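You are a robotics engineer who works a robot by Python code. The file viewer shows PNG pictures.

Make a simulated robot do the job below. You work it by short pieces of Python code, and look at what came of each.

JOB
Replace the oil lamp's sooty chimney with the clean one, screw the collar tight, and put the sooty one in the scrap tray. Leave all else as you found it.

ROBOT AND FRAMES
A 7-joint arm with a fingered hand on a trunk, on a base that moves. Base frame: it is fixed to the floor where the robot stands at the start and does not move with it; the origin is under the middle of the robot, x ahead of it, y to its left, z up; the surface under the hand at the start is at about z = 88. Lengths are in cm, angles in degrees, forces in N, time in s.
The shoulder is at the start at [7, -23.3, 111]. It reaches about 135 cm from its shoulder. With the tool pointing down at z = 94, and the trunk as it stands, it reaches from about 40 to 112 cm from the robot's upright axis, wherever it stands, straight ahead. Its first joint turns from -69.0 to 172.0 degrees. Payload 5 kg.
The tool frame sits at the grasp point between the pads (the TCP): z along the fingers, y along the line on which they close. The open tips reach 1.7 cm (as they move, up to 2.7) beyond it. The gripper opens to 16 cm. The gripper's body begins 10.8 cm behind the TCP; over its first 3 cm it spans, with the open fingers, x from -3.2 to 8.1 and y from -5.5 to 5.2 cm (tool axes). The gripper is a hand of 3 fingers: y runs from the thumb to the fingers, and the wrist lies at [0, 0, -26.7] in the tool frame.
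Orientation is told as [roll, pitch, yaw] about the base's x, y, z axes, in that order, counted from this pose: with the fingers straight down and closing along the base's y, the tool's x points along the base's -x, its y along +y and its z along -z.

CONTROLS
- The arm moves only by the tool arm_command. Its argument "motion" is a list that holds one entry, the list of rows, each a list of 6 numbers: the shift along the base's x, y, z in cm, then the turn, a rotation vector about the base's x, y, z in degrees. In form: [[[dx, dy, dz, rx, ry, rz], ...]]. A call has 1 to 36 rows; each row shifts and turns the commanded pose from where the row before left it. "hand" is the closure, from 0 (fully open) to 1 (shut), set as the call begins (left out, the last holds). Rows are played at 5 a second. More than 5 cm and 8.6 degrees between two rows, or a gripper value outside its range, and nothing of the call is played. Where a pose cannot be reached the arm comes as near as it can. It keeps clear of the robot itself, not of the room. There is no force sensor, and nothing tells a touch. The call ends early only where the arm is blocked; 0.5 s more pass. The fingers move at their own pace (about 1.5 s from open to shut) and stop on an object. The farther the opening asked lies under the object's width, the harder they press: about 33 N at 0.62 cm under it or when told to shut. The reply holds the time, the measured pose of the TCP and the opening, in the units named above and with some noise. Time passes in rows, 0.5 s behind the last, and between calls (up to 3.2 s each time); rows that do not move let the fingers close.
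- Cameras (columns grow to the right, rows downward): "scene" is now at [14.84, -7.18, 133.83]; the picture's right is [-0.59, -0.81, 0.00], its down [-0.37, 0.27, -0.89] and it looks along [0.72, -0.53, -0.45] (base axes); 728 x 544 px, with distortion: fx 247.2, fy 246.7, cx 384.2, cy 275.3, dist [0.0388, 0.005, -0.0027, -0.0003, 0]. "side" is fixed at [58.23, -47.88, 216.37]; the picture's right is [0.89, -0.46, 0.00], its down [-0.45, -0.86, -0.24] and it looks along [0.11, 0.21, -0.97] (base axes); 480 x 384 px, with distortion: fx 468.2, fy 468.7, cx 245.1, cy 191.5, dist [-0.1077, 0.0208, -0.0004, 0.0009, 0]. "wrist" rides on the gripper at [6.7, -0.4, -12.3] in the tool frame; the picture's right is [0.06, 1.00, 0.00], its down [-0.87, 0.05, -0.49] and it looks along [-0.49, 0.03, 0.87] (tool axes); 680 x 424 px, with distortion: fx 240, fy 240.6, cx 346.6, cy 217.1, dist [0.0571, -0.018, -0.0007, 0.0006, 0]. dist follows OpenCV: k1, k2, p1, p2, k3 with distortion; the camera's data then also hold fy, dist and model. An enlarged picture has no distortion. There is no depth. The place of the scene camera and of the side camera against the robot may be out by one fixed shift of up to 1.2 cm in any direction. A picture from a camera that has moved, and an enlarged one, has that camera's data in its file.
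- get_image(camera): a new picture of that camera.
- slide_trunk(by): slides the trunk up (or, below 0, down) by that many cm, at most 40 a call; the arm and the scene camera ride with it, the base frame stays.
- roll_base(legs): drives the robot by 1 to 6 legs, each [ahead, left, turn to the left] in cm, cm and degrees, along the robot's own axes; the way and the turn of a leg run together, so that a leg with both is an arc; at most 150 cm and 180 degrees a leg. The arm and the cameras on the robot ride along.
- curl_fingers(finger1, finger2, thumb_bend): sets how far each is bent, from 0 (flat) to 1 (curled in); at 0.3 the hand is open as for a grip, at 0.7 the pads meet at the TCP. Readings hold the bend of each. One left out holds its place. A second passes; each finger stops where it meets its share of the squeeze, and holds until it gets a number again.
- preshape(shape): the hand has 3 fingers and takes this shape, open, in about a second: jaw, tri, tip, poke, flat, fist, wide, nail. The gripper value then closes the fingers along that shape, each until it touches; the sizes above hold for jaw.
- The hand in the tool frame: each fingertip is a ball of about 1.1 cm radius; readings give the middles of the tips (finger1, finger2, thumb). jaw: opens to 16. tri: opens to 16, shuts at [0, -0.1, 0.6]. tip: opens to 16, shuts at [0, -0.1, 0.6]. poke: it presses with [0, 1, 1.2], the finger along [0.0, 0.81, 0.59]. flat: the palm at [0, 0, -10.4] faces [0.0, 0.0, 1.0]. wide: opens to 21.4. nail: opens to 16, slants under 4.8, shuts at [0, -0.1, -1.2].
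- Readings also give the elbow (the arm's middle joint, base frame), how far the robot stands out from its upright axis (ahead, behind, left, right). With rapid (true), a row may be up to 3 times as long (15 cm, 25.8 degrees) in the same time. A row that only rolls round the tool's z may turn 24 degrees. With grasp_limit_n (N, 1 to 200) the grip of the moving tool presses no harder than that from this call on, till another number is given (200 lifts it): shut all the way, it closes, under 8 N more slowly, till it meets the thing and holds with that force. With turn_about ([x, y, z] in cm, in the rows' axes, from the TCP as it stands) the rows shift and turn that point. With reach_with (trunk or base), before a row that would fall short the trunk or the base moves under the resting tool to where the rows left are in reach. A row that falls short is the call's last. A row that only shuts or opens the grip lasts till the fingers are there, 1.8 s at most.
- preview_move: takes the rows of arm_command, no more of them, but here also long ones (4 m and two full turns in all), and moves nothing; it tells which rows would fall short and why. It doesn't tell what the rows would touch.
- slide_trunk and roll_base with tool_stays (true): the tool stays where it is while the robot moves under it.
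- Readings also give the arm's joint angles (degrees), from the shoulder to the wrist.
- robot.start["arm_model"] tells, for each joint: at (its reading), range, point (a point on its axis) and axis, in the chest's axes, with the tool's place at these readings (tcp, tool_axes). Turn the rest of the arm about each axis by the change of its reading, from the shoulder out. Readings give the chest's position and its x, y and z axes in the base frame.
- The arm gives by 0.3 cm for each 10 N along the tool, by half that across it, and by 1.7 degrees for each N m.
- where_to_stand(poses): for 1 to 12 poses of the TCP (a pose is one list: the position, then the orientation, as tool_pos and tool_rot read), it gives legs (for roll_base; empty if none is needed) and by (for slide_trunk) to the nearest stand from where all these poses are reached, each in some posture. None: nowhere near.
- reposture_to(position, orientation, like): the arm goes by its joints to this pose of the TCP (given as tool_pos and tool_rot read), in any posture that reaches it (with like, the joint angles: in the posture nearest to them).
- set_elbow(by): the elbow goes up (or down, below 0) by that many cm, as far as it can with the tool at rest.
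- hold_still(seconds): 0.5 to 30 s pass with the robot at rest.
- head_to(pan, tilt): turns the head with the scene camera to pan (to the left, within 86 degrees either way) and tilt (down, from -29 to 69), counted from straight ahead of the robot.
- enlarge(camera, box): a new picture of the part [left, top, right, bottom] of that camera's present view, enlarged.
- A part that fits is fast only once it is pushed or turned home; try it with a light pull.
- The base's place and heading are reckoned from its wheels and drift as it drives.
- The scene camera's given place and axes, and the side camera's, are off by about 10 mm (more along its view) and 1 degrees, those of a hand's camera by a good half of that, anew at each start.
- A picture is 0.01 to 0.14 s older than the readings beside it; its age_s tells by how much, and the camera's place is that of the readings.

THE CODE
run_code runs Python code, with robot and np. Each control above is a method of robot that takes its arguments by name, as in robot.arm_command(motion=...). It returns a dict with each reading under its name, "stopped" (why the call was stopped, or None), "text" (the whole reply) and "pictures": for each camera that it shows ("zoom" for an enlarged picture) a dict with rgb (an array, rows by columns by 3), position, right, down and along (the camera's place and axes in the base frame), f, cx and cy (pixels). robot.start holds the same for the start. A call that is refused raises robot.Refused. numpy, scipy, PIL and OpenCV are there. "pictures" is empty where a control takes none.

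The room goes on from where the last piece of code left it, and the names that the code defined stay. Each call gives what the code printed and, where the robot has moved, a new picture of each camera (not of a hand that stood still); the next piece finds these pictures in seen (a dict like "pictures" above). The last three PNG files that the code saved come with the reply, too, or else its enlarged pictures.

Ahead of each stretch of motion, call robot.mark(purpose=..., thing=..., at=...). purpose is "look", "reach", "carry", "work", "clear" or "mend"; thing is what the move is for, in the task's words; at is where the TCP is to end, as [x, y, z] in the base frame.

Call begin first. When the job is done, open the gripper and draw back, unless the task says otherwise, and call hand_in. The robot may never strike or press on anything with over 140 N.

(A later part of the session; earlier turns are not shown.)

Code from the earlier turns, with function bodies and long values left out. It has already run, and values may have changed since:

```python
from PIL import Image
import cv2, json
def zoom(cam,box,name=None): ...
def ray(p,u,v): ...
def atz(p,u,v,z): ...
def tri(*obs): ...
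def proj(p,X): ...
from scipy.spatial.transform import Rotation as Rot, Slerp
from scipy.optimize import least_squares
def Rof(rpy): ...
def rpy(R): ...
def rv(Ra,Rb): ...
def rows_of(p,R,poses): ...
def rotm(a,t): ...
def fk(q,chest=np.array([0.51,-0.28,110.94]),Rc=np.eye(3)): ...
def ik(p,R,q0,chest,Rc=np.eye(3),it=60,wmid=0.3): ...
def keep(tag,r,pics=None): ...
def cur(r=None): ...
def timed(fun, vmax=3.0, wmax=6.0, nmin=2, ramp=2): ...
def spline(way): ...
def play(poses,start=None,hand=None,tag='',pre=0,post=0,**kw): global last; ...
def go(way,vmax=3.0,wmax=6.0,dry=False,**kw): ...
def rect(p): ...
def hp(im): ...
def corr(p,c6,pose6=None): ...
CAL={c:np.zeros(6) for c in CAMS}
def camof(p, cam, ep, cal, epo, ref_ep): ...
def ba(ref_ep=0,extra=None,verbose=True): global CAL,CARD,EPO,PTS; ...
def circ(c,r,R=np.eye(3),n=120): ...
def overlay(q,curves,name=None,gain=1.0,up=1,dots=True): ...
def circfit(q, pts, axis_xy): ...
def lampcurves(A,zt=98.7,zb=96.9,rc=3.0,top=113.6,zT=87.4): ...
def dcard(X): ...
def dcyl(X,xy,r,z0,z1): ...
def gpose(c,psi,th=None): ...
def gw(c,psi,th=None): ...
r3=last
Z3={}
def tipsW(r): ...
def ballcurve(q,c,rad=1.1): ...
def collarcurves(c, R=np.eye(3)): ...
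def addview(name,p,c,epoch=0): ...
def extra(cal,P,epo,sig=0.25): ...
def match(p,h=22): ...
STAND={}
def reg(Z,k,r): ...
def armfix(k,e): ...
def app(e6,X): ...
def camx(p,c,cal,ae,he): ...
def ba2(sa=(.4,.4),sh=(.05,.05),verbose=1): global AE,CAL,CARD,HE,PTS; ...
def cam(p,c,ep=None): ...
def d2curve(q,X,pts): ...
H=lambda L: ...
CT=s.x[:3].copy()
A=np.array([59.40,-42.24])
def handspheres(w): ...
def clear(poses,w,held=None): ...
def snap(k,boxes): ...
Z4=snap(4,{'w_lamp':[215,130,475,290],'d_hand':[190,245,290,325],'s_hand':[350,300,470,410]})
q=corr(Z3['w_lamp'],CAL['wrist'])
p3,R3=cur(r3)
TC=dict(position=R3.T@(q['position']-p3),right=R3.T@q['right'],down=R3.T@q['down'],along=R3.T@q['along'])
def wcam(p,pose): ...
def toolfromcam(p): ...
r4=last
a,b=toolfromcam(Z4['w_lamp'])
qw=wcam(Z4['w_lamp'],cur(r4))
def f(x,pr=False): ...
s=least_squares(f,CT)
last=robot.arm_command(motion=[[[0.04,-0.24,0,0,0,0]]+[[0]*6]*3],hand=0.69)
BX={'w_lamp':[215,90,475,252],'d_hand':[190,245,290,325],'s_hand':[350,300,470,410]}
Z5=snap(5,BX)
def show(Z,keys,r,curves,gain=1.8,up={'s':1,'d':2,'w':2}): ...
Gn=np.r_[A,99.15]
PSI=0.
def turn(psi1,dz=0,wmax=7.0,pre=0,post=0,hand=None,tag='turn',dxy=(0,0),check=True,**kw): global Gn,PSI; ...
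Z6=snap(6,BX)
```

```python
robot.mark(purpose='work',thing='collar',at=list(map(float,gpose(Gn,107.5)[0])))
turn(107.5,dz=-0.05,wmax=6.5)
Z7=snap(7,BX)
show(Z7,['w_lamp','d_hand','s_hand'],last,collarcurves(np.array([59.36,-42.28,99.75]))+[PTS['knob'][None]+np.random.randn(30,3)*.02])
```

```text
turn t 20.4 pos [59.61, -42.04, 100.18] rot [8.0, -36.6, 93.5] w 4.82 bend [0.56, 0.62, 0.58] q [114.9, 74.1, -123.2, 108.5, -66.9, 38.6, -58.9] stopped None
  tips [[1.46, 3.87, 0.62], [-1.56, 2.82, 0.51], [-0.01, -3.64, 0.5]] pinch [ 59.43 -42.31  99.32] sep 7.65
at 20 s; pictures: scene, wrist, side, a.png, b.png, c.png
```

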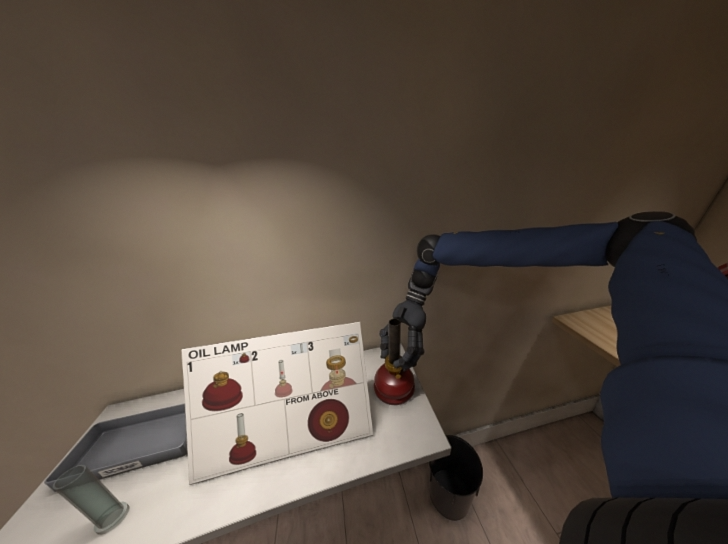

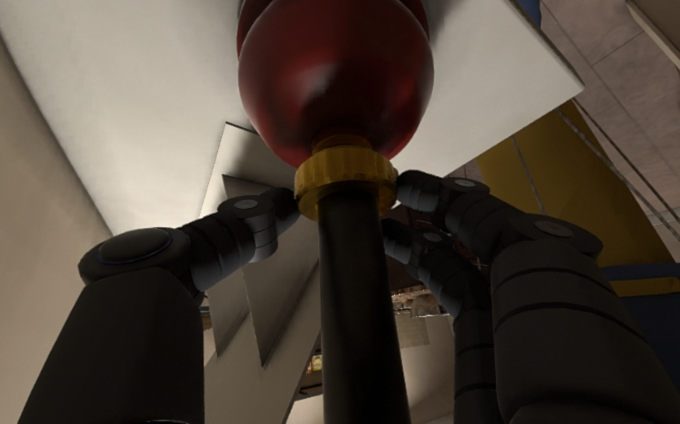

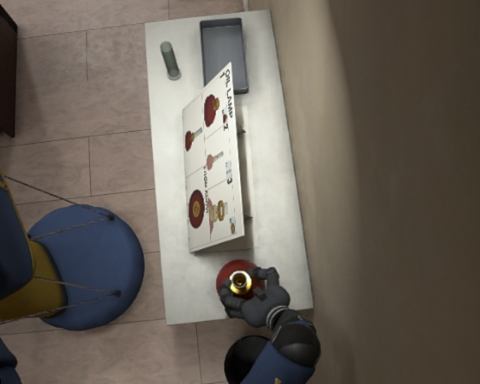

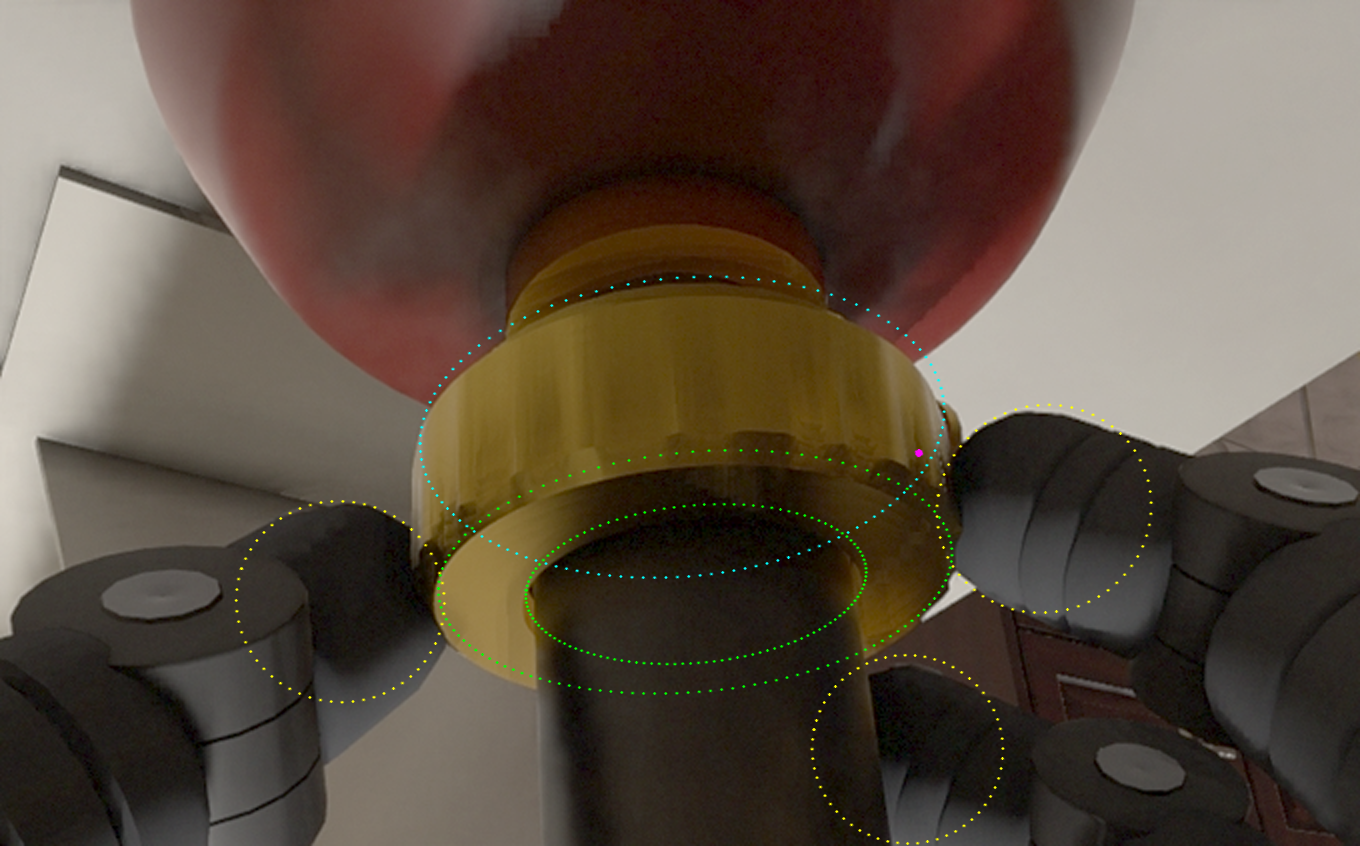

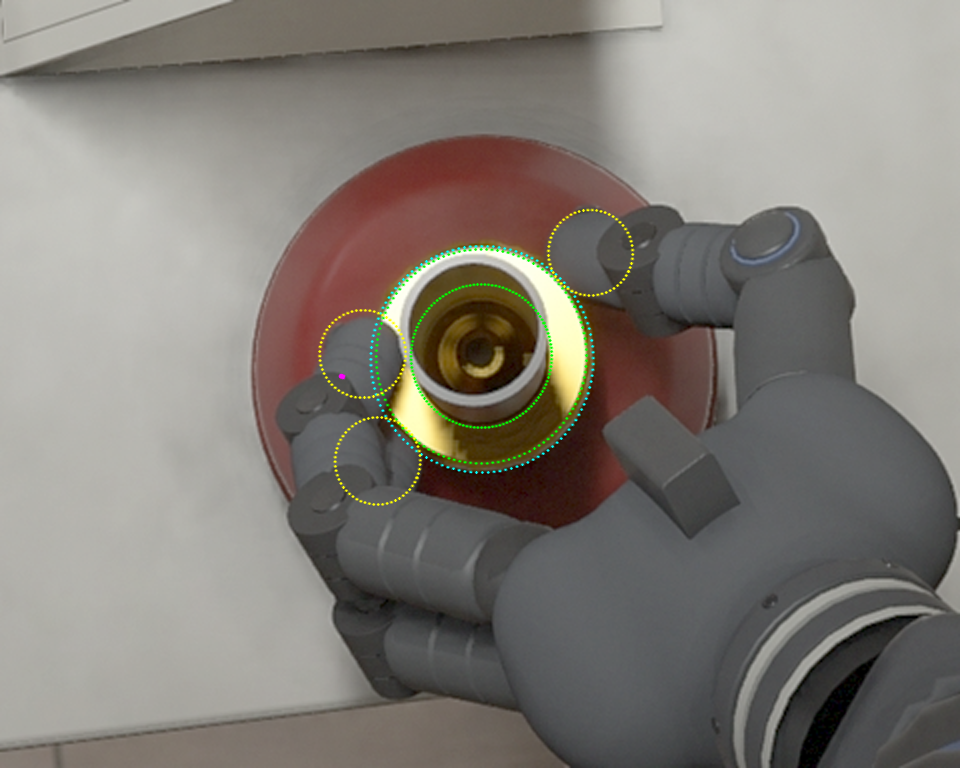

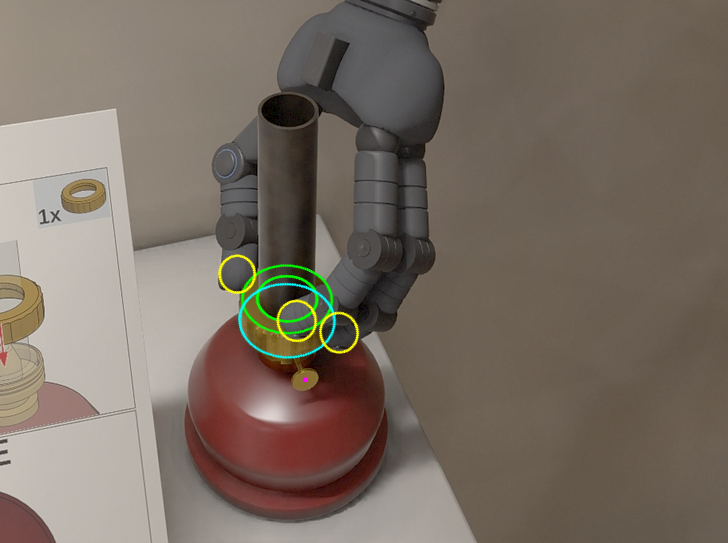

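```python
def unwrap(p,r,c,psi,prof=None,az=np.arange(-70,70,.125)):
    q=wcam(p,cur(r))
    if prof is None: prof=[(x,0) for x in np.arange(2.3,2.67,.01)]+[(2.67+t*.21,-t*.2) for t in np.arange(0,1,.03)]+[(2.88,-z) for z in np.arange(.2,2.2,.01)]
    a=np.radians(180+psi+az);prof=np.array(prof)
    X=np.stack([c[0]+prof[:,0,None]*np.cos(a),c[1]+prof[:,0,None]*np.sin(a),c[2]+prof[:,1,None]+0*a],-1)
    m=proj(q,X.reshape(-1,3)).reshape(X.shape[:2]+(2,)).astype(np.float32)
    im=cv2.remap(p['rgb'],m[...,0],m[...,1],cv2.INTER_CUBIC).astype(float)
    im=(im/np.percentile(im[...,0],97)).clip(0,1)**.7*255
    im=im.astype(np.uint8)
    for k in range(-60,61,15): im[:8,int((k+70)*8)]=255
    return im
U=[unwrap(Z5['w_lamp'],STAND[5]['r'],[59.36,-42.28,99.67],0),unwrap(Z6['w_lamp'],STAND[6]['r'],[59.36,-42.28,99.75],30),unwrap(Z7['w_lamp'],STAND[7]['r'],[59.42,-42.33,99.9],107.5)]
Image.fromarray(np.concatenate(U)).save('a.png')
Z7['w_c']=zoom('wrist',[285,125,405,200]);overlay(Z7['w_c'],[],'b.png',2.0,2)
Z7['s_c']=zoom('scene',[370,350,420,390]);overlay(Z7['s_c'],[],'c.png',1.8,1);
```

```text
at 20 s; pictures: a.png, b.png, c.png
```

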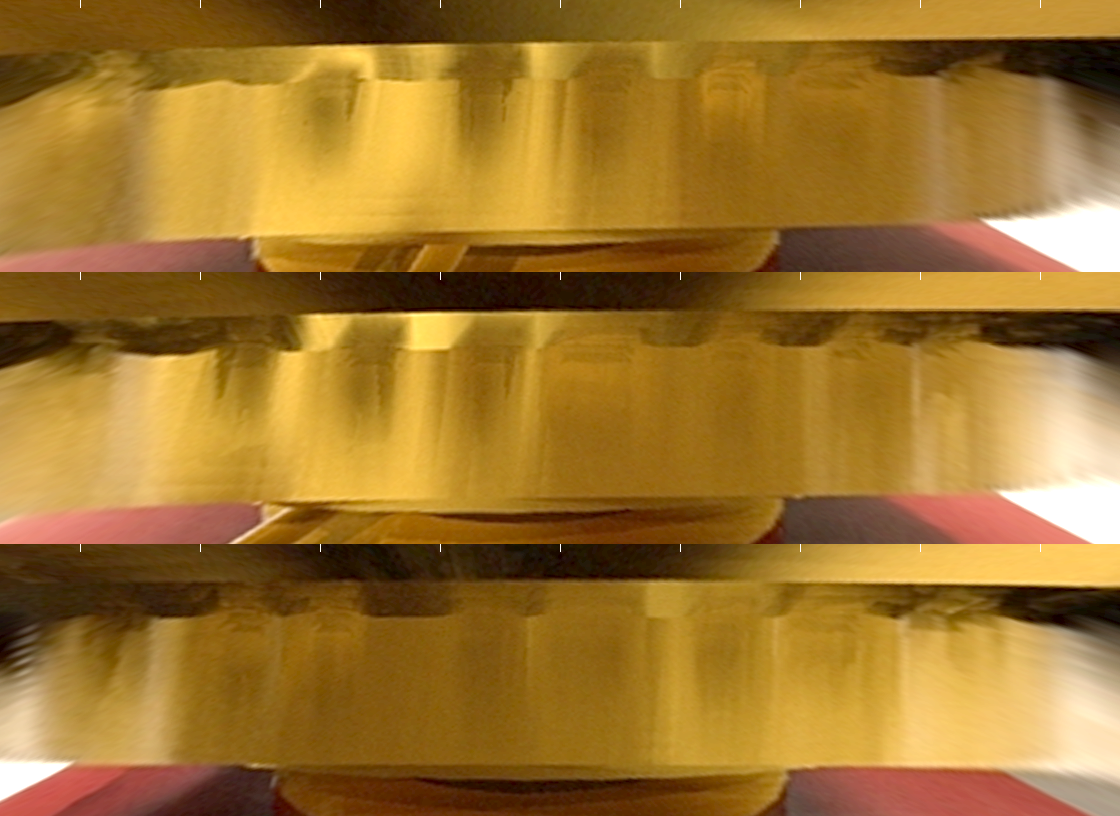

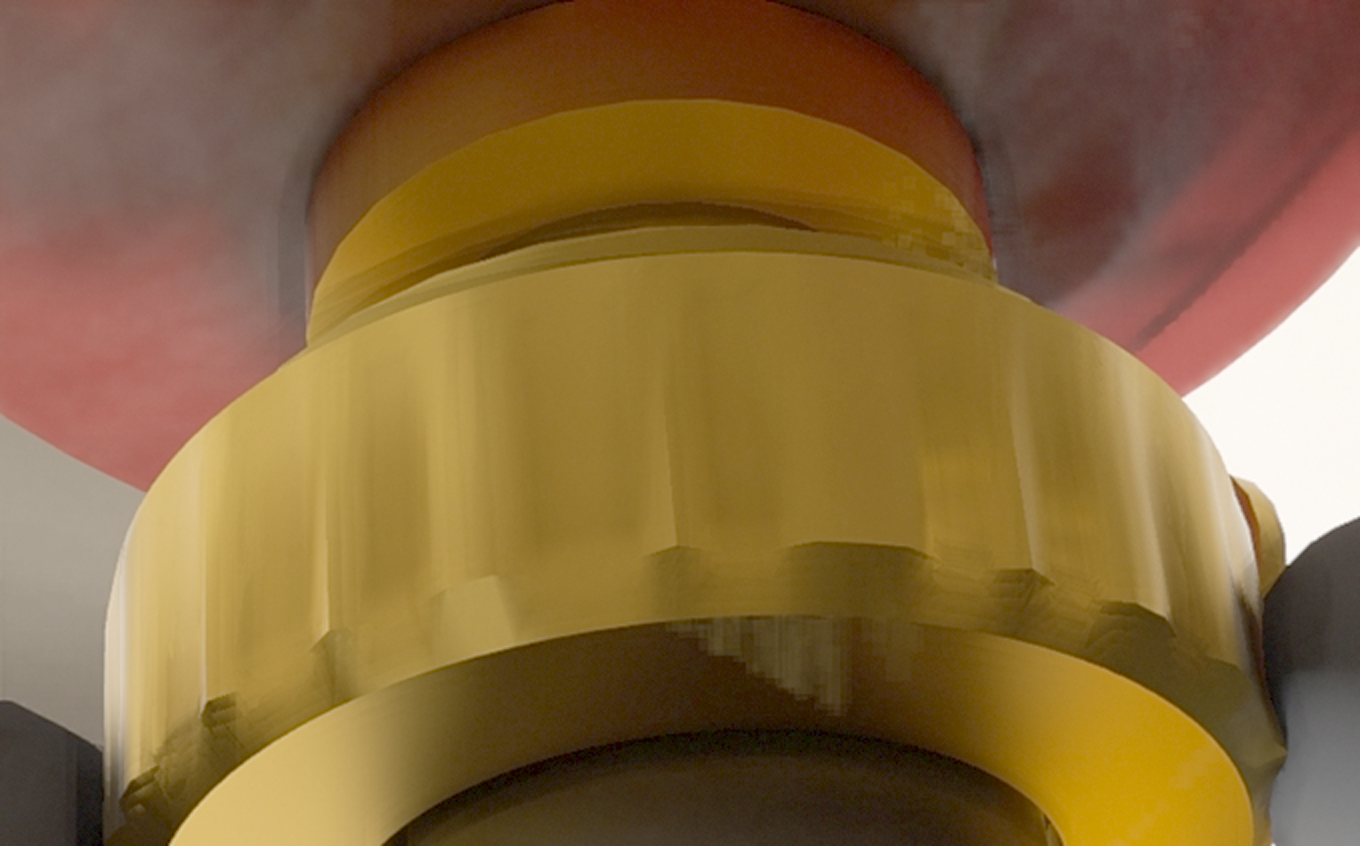

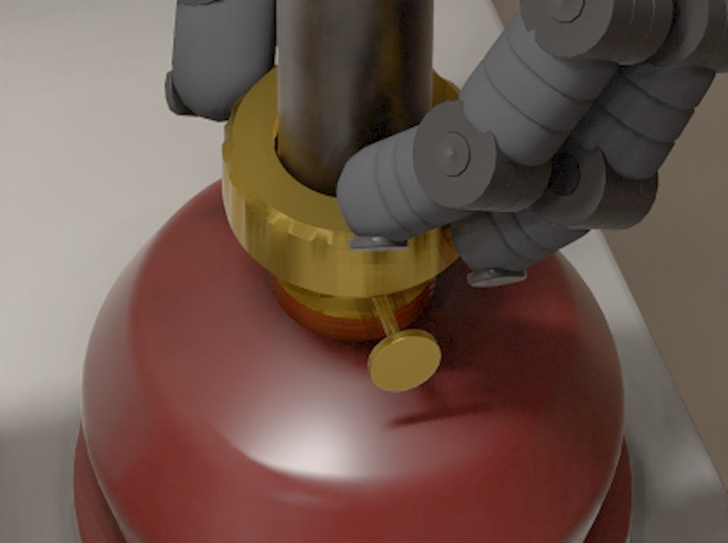

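```python
def edgefit(q,curvefun,x0,S=5,its=4,gain=1.0,verbose=False,prior=None):
    # curvefun(x)-> list of (Nx3 points along visible edges); snaps to the strongest colour edge along the normal
    im=cv2.GaussianBlur(np.log(q['rgb'].astype(np.float32)+12),(0,0),1.0);x=np.array(x0,float)
    for it in range(its):
        obs=[]
        for ci,X in enumerate(curvefun(x)):
            uv=proj(q,X);t=np.gradient(uv,axis=0);n=np.c_[-t[:,1],t[:,0]];n/=np.linalg.norm(n,axis=1)[:,None]
            Sx=S if it<2 else max(2,S/2)
            ss=np.arange(-Sx,Sx+.01,.25);P=(uv[:,None]+n[:,None]*ss[None,:,None]).astype(np.float32)
            v=cv2.remap(im,P[...,0],P[...,1],cv2.INTER_CUBIC,borderMode=cv2.BORDER_REPLICATE)
            g=np.linalg.norm(np.gradient(v,axis=1),axis=2);g=cv2.GaussianBlur(g,(1,5),0);k=g.argmax(1)
            w=np.minimum(g.max(1)/0.01,1)*((k>0)&(k<len(ss)-1))
            obs.append((uv+n*ss[k][:,None],n,w))
        def r(x):
            o=np.concatenate([((proj(q,X)-P)*n).sum(1)*w for X,(P,n,w) in zip(curvefun(x),obs)])
            return o if prior is None else np.r_[o,prior(x)]
        s=least_squares(r,x,loss='cauchy',f_scale=.6);x=s.x
    if verbose: print('rms',np.median(np.abs(s.fun)).round(2))
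    return x
def arc(c,r,a0,a1,n=40,R=np.eye(3)):
    t=np.radians(np.linspace(a0,a1,n));return np.array(c)+(np.c_[np.cos(t),np.sin(t),0*t]*r)@R.T
def lampfit(p,r,psi,z0=99.75,name=None):
    q=wcam(p,cur(r));m=180+psi
    cf=lambda x:[arc(x[:3],2.67,m-85,m+85,80),arc(x[:3]-[0,0,1.72],2.88,m-70,m-35,20),arc(x[:3]-[0,0,1.72],2.88,m+35,m+70,20)]
    x=edgefit(q,cf,[59.37,-42.29,z0],S=7,verbose=True)
    nf=lambda y:[arc([x[0],x[1],y[0]],1.84,m-50,m+(50 if psi>50 else 50),60)]
    y=edgefit(q,nf,[x[2]-3.55],S=8,verbose=True)
    if name: overlay(q,cf(x)+nf(y),name,1.8,2)
    print(psi,x,y,'top-neck',(x[2]-y[0]).round(3));return x,y
lampfit(Z5['w_lamp'],STAND[5]['r'],0,99.67,'a.png');lampfit(Z6['w_lamp'],STAND[6]['r'],30,99.75);lampfit(Z7['w_lamp'],STAND[7]['r'],107.5,99.9,'b.png');
```

```text
rms 0.48
rms 0.25
0 [ 59.22 -42.2   99.72] [96.18] top-neck 3.541
rms 0.6
rms 0.42
30 [ 59.24 -42.29  99.81] [96.27] top-neck 3.54
rms 0.45
rms 0.23
107.5 [ 59.44 -42.33  99.91] [96.38] top-neck 3.526
at 20 s; pictures: a.png, b.png
```

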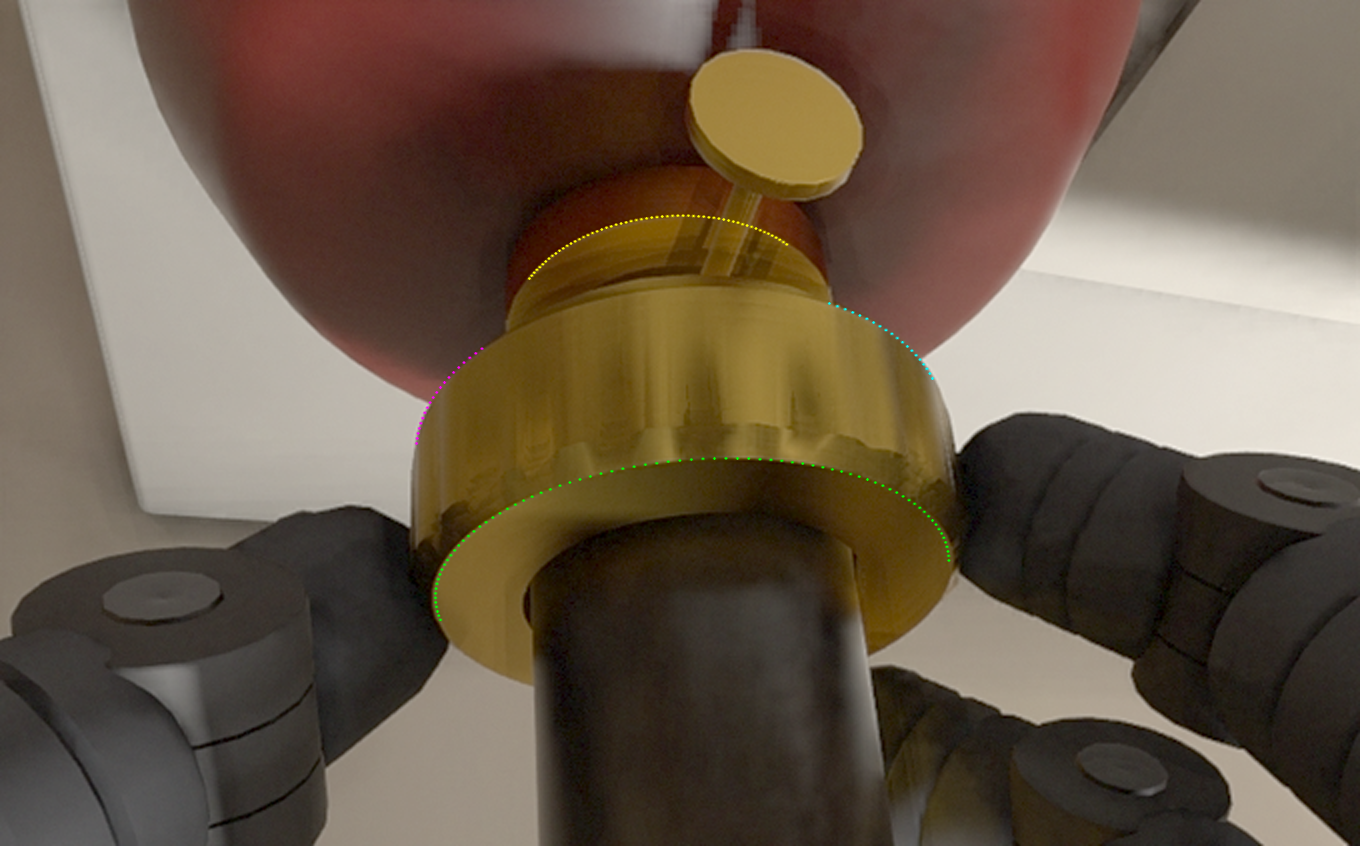

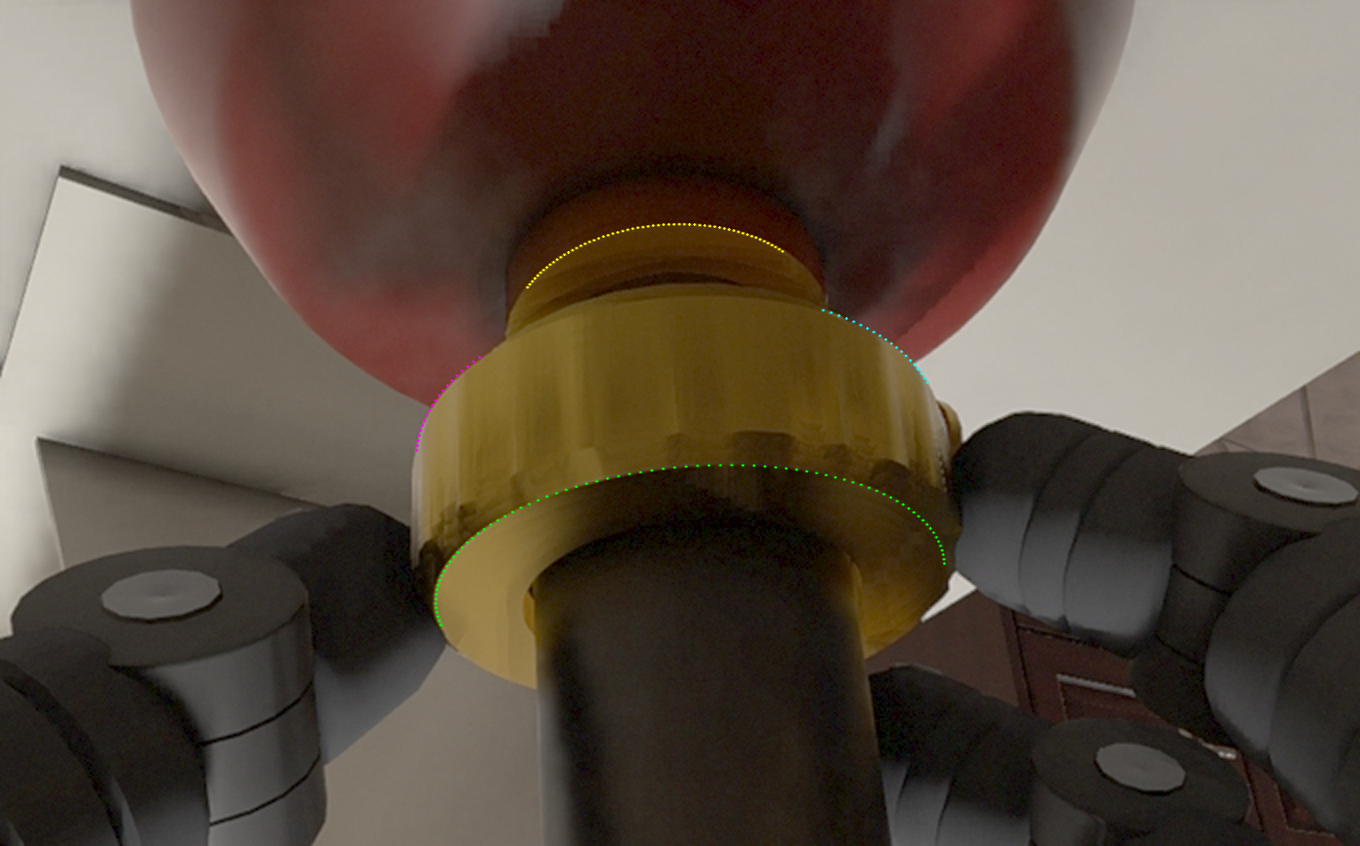

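```python
robot.mark(purpose='mend',thing='collar',at=list(map(float,gpose(Gn,0)[0])))
turn(0,dz=-0.12,wmax=8,pre=2,hand=0.535,tag='back')
def squeeze(f2=0.55):
    global last
    last=robot.curl_fingers(finger1=0.72,finger2=f2,thumb_bend=0.72);keep('squeeze',last)
    T=tipsW(last);print('squeeze t',last['time'],last['bend'],last['fingertips'],'w',last['grip_width'],'pinch',(T[0]+T[2])/2,'z',T[:,2],'sep',np.linalg.norm(T[0]-T[2]).round(2),last['stopped'])
Z8=snap(8,{'w_lamp':BX['w_lamp'],'w_c':[285,125,405,200]});lampfit(Z8['w_lamp'],last,0,99.8)
squeeze();print(last['text'])
Z9=snap(9,{**BX,'w_c':[285,125,405,200]});lampfit(Z9['w_lamp'],last,0,99.8,'a.png')
overlay(Z9['w_c'],[],'b.png',2.0,2);overlay(Z9['d_hand'],[],'c.png',1.6,2);
```

```text
back t 25.4 pos [59.75, -42.42, 100.06] rot [7.6, -36.6, -13.1] w 7.39 bend [0.51, 0.52, 0.52] q [115.1, 83.8, -121.8, 142.3, -61.0, -34.8, 60.2] stopped None
  tips [[1.57, 4.7, 0.71], [-1.58, 4.66, 0.64], [-0.01, -4.88, 0.48]] pinch [ 59.49 -42.37  99.11] sep 9.71
rms 0.49
rms 0.24
0 [ 59.3  -42.1   99.91] [96.37] top-neck 3.545
squeeze t 26.4 [0.55, 0.55, 0.63] [[1.51, 4.01, 0.89], [-1.53, 4.07, 0.6], [-0.01, -3.33, 0.77]] w 5.96 pinch [ 59.7  -42.17  99.05] z [ 98.92 100.98  99.17] sep 7.5 None
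time: 26.4
tool_pos: [59.73, -42.63, 100.12]
tool_rot: [7.4, -36.8, -13.1]
grip_width: 5.96
shape: fingers
bend: [0.55, 0.55, 0.63]
fingertips: [[1.51, 4.01, 0.89], [-1.53, 4.07, 0.6], [-0.01, -3.33, 0.77]]
joint angles: [115.2, 83.7, -121.6, 142.3, -61.5, -34.7, 60.5]
elbow: [16.41, -78.97, 135.38]
trunk travel left (down, up): [-72.0, 22.0]
robot x, y, heading: [0.12, 0.36, 0.0]
stands out: [63.6, 28.0, 28.0, 88.2]
chest position: [0.3, -0.85, 132.96]
chest axes: [[1.0, -0.0003, -0.0018], [0.0003, 1.0, 0.0064], [0.0018, -0.0064, 1.0]]
head pan, tilt: [-36.2, 26.8]
rms 0.47
rms 0.24
0 [ 59.36 -42.11  99.85] [96.31] top-neck 3.534
at 26 s; pictures: scene, wrist, side, a.png, b.png, c.png
```

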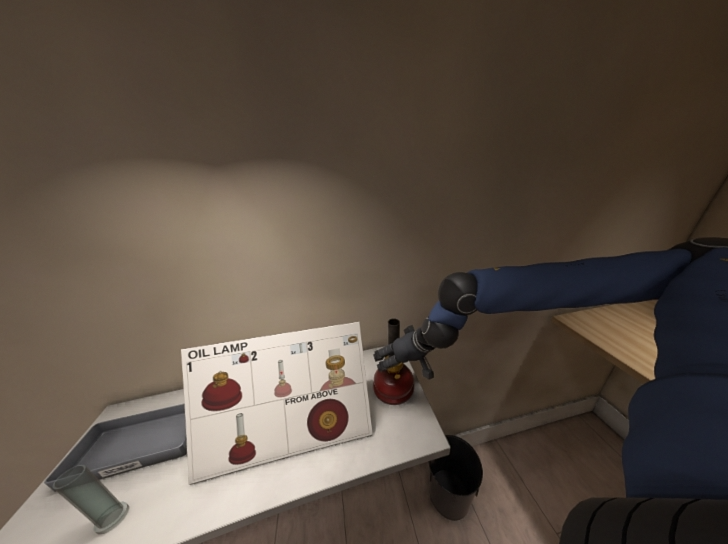

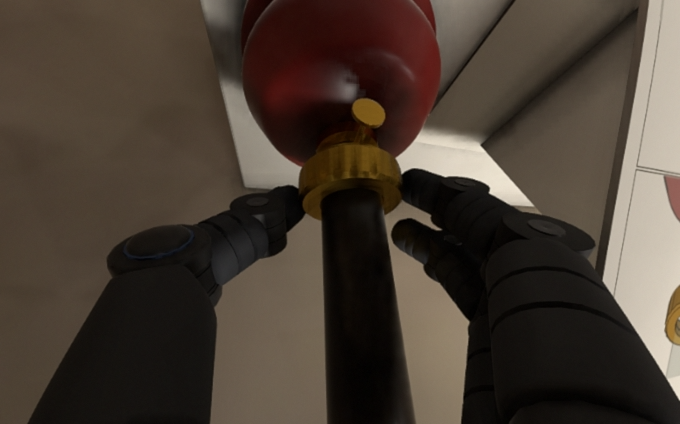

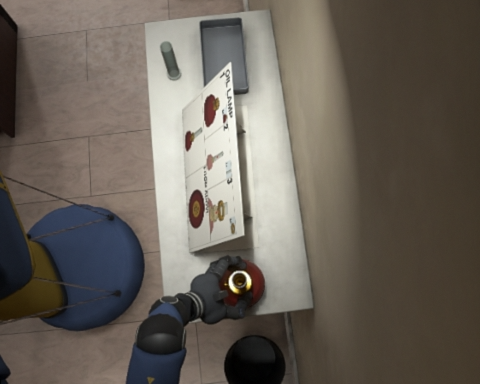

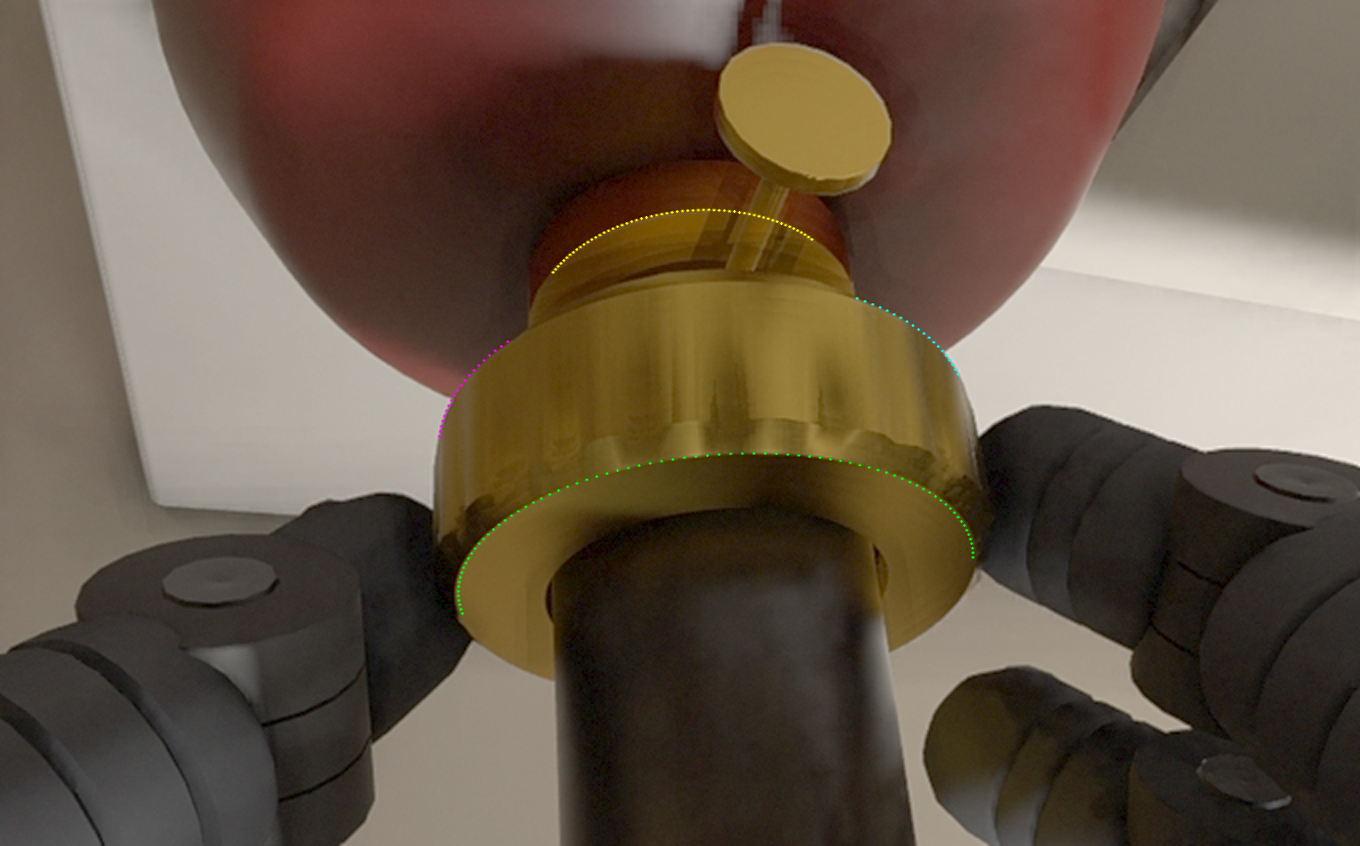

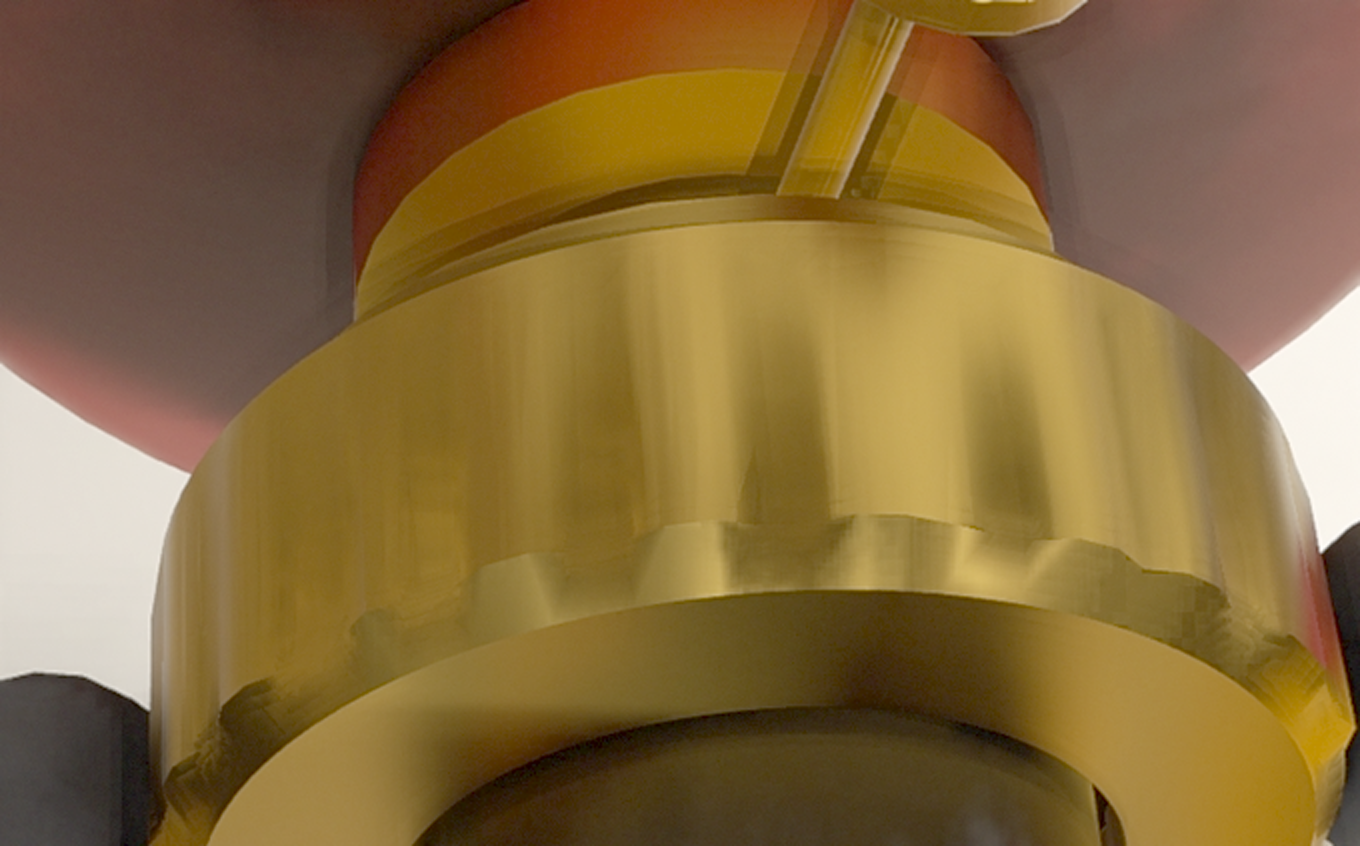

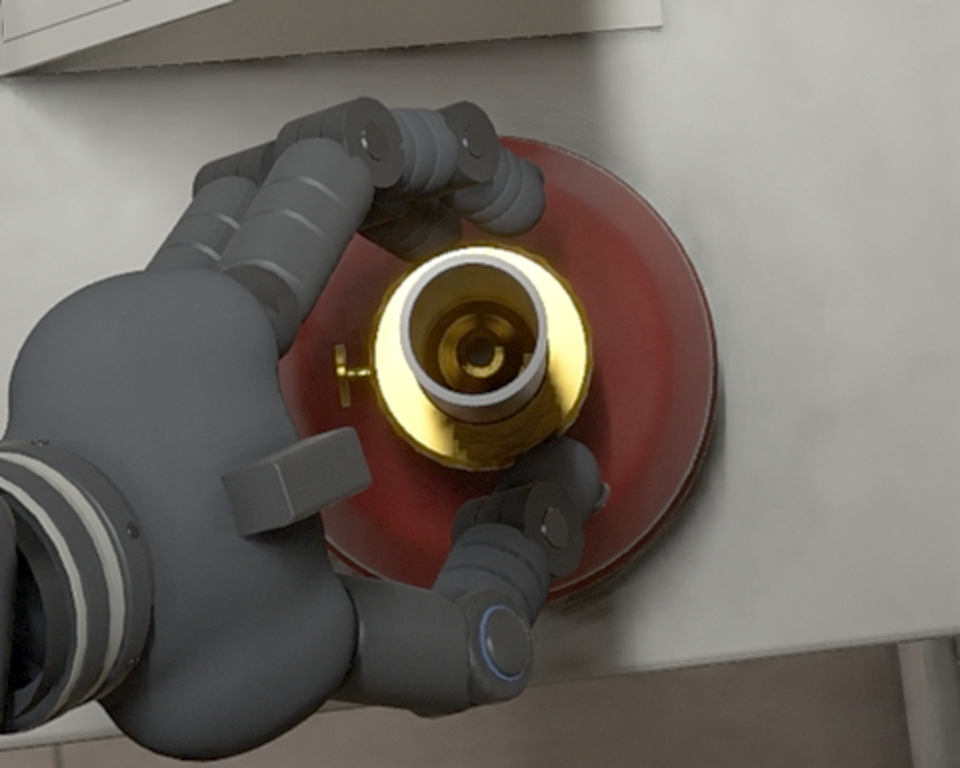

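```python
robot.mark(purpose='work',thing='collar',at=list(map(float,gpose(Gn,37.5)[0])))
turn(37.5,dz=0.02,wmax=4.5,dxy=(-.08,.08))
Z10=snap(10,{**BX,'w_c':[285,125,405,200]});x10,_=lampfit(Z10['w_lamp'],last,37.5,99.85,'a.png')
x9,_=lampfit(Z9['w_lamp'],STAND[9]['r'],0,99.85)
Image.fromarray(np.concatenate([unwrap(Z9['w_c'],STAND[9]['r'],x9,0),unwrap(Z10['w_c'],last,x10,37.5)])).save('b.png');overlay(Z10['d_hand'],[],'c.png',1.6,2);
```

```text
turn t 29.1 pos [59.83, -42.26, 100.09] rot [7.7, -36.8, 23.5] w 5.9 bend [0.54, 0.55, 0.64] q [113.0, 93.6, -117.7, 133.2, -50.0, -5.9, 10.2] stopped None
  tips [[1.47, 4.18, 0.95], [-1.53, 4.07, 0.6], [-0.07, -3.18, 0.76]] pinch [ 59.5  -41.74  99.05] sep 7.52
rms 0.4
rms 1.27
37.5 [ 59.2 -42.4 100.2] [96.56] top-neck 3.642
rms 0.47
rms 0.32
0 [ 59.37 -42.11  99.84] [96.31] top-neck 3.536
at 29 s; pictures: scene, wrist, side, a.png, b.png, c.png
```

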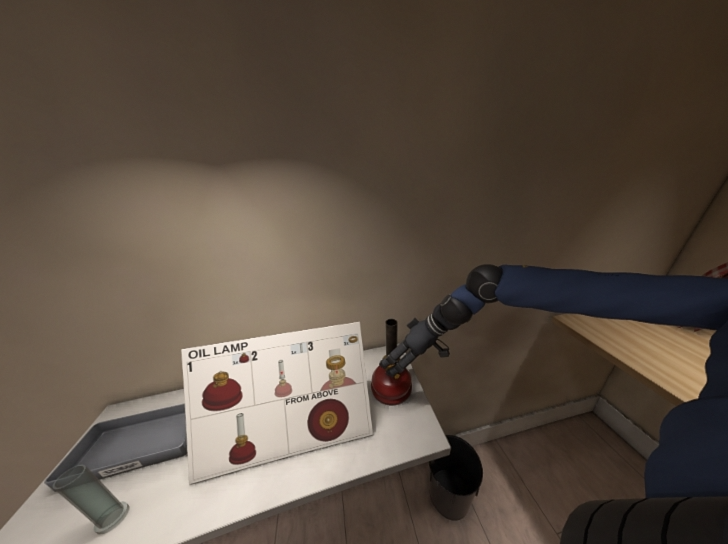

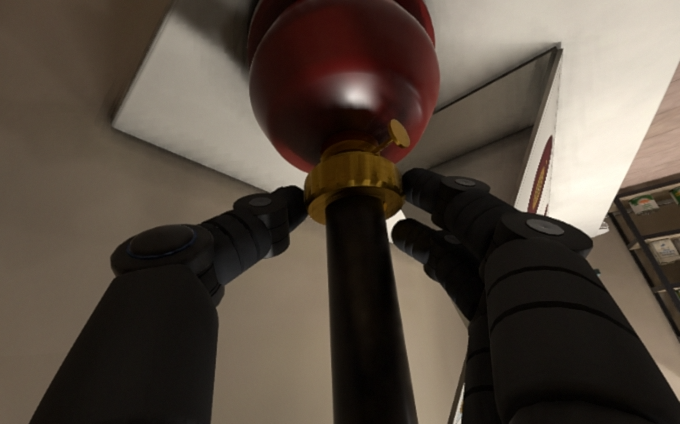

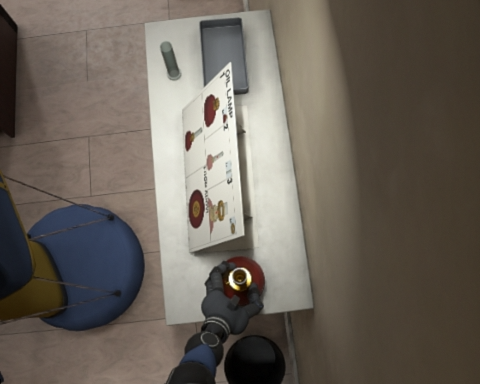

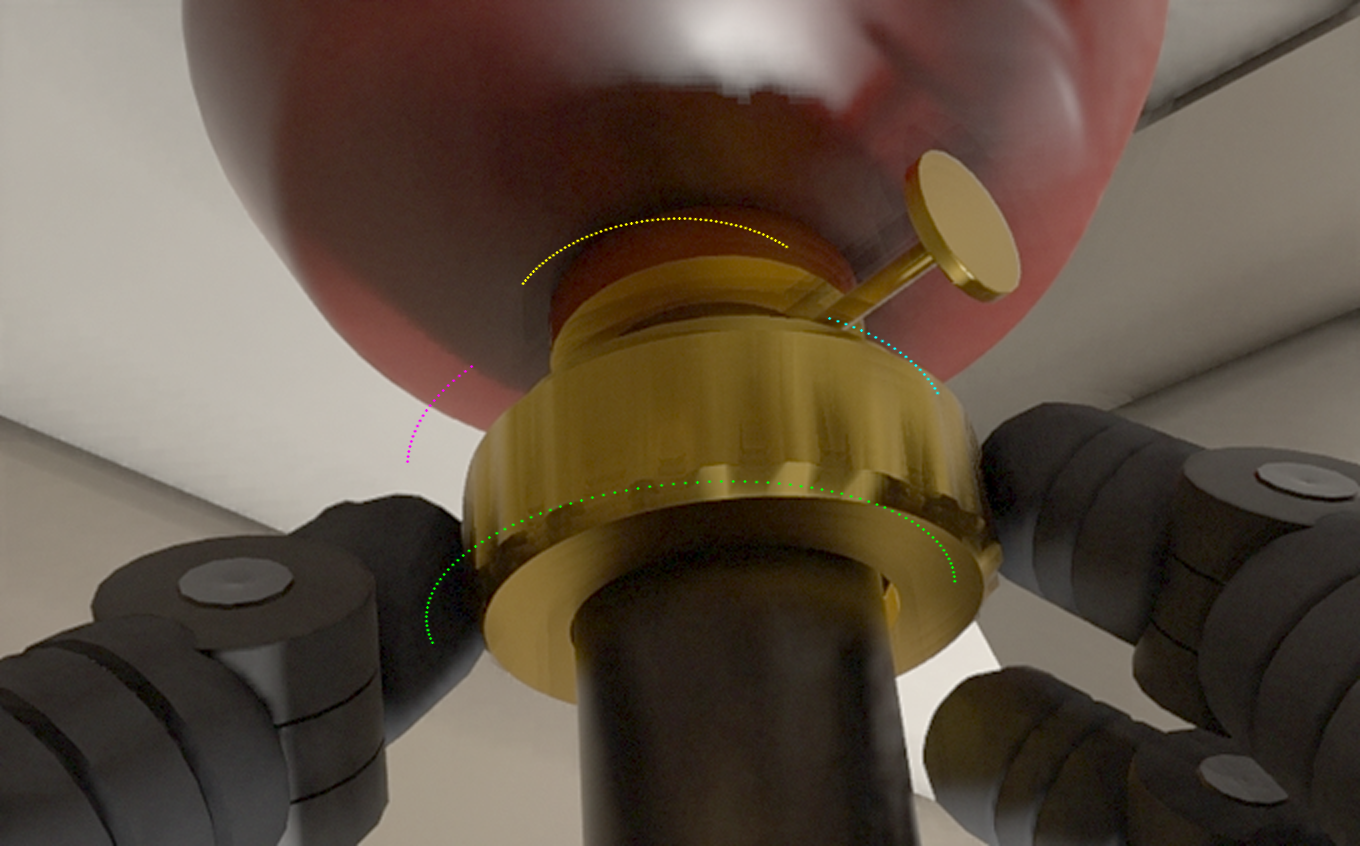

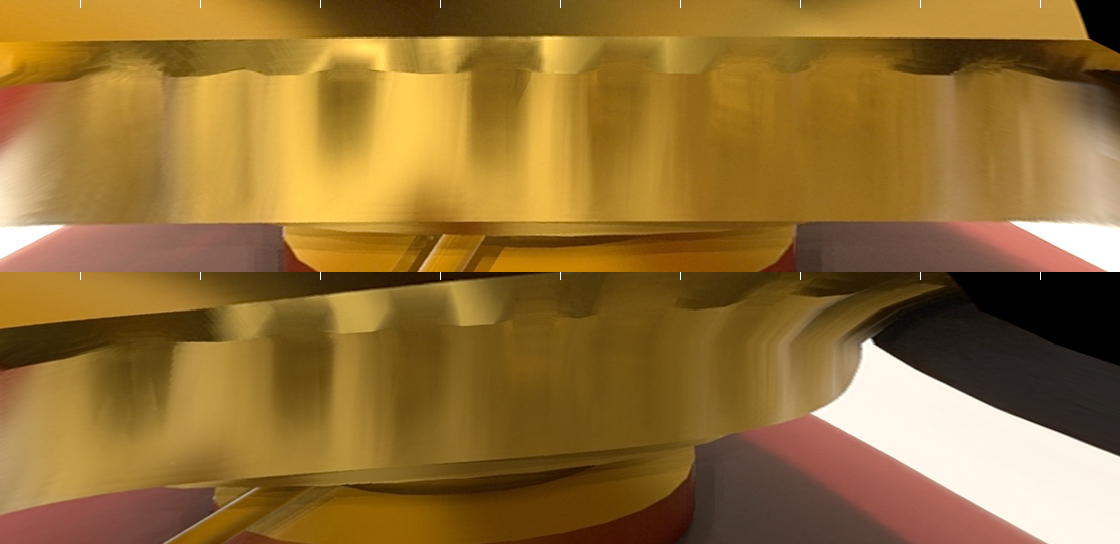

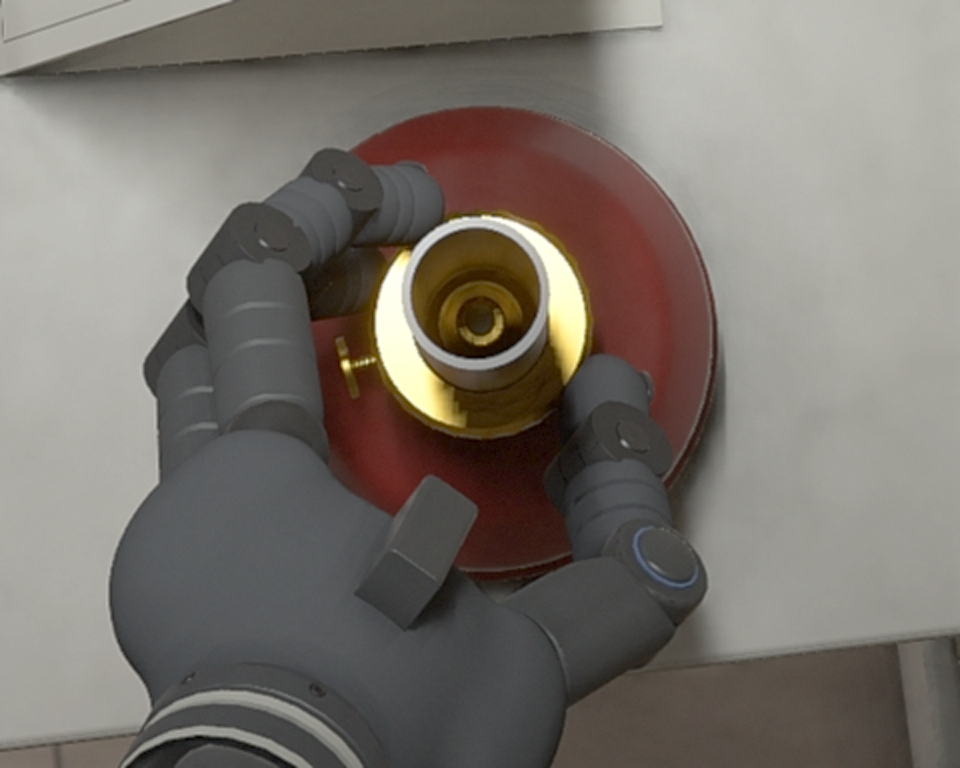

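```python
def lampfit(p,r,psi,x0=None,name=None,tilt=False):
    q=wcam(p,cur(r));m=180+psi
    if x0 is None or np.isscalar(x0): x0=[*A,x0 or 99.8]
    Rt=lambda x:Rot.from_rotvec([x[3],x[4],0],degrees=True).as_matrix() if tilt else np.eye(3)
    cf=lambda x:[arc(x[:3],2.67,m-100,m+100,90,Rt(x)),arc(x[:3]-1.72*Rt(x)[:,2],2.88,m-70,m-35,20,Rt(x)),arc(x[:3]-1.72*Rt(x)[:,2],2.88,m+35,m+70,20,Rt(x))]
    best=None
    x=np.r_[x0[:3],0,0] if tilt else np.array(x0[:3],float)
    for S in (22,12,6): x=edgefit(q,cf,x,S=S,its=2)
    x=edgefit(q,cf,x,S=4,verbose=True)
    nf=lambda y:[arc(x[:3]-y[0]*Rt(x)[:,2],1.84,m-50,m+50,60,Rt(x))]
    y=edgefit(q,nf,[GAP],S=7,verbose=True)
    if name: overlay(q,cf(x)+nf(y),name,1.8,2)
    print(psi,x,'top-neck',y[0].round(3));return x,y[0]
GAP=3.55
x10,_=lampfit(Z10['w_lamp'],last,37.5,[59.7,-41.5,99.85],'a.png')
lampfit(Z10['w_lamp'],last,37.5,x10,tilt=True);lampfit(Z9['w_lamp'],STAND[9]['r'],0,x9,tilt=True)
Image.fromarray(np.concatenate([unwrap(Z9['w_c'],STAND[9]['r'],x9,0),unwrap(Z10['w_c'],last,x10,37.5)])).save('b.png')
q=cam(Z10['d_hand'],'side');q9=cam(Z9['d_hand'],'side')
for qq,top,col,kn,base in ((q9,(474,329),(483,357),(342,376),(485,369)),(q,(476,294),(483,325),(348,367),(485,339))):
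    c=atz(qq,col[0]/2,col[1]/2,99.5);k=atz(qq,kn[0]/2,kn[1]/2,96.88);print('top',atz(qq,top[0]/2,top[1]/2,113.97),'collar',c,'base',atz(qq,base[0]/2,base[1]/2,92),'knob az',np.degrees(np.arctan2(*(k-c)[1::-1])).round(1))
overlay(Z10['s_hand'],[],'c.png',1.6,1);
```

```text
rms 0.26
rms 0.25
37.5 [ 59.54 -41.65  99.96] top-neck 3.502
rms 0.49
rms 0.27
37.5 [ 59.57 -41.62  99.97   0.53  -0.62] top-neck 3.567
rms 0.48
rms 0.37
0 [ 59.27 -42.11  99.95  -0.13  -1.1 ] top-neck 3.584
top [ 59.35 -42.3  113.97] collar [ 59.4  -42.35  99.5 ] base [ 59.37 -42.35  92.  ] knob az 158.5
top [ 59.75 -41.62 113.97] collar [ 59.77 -41.63  99.5 ] base [ 59.74 -41.63  92.  ] knob az 167.7
at 29 s; pictures: a.png, b.png, c.png
```

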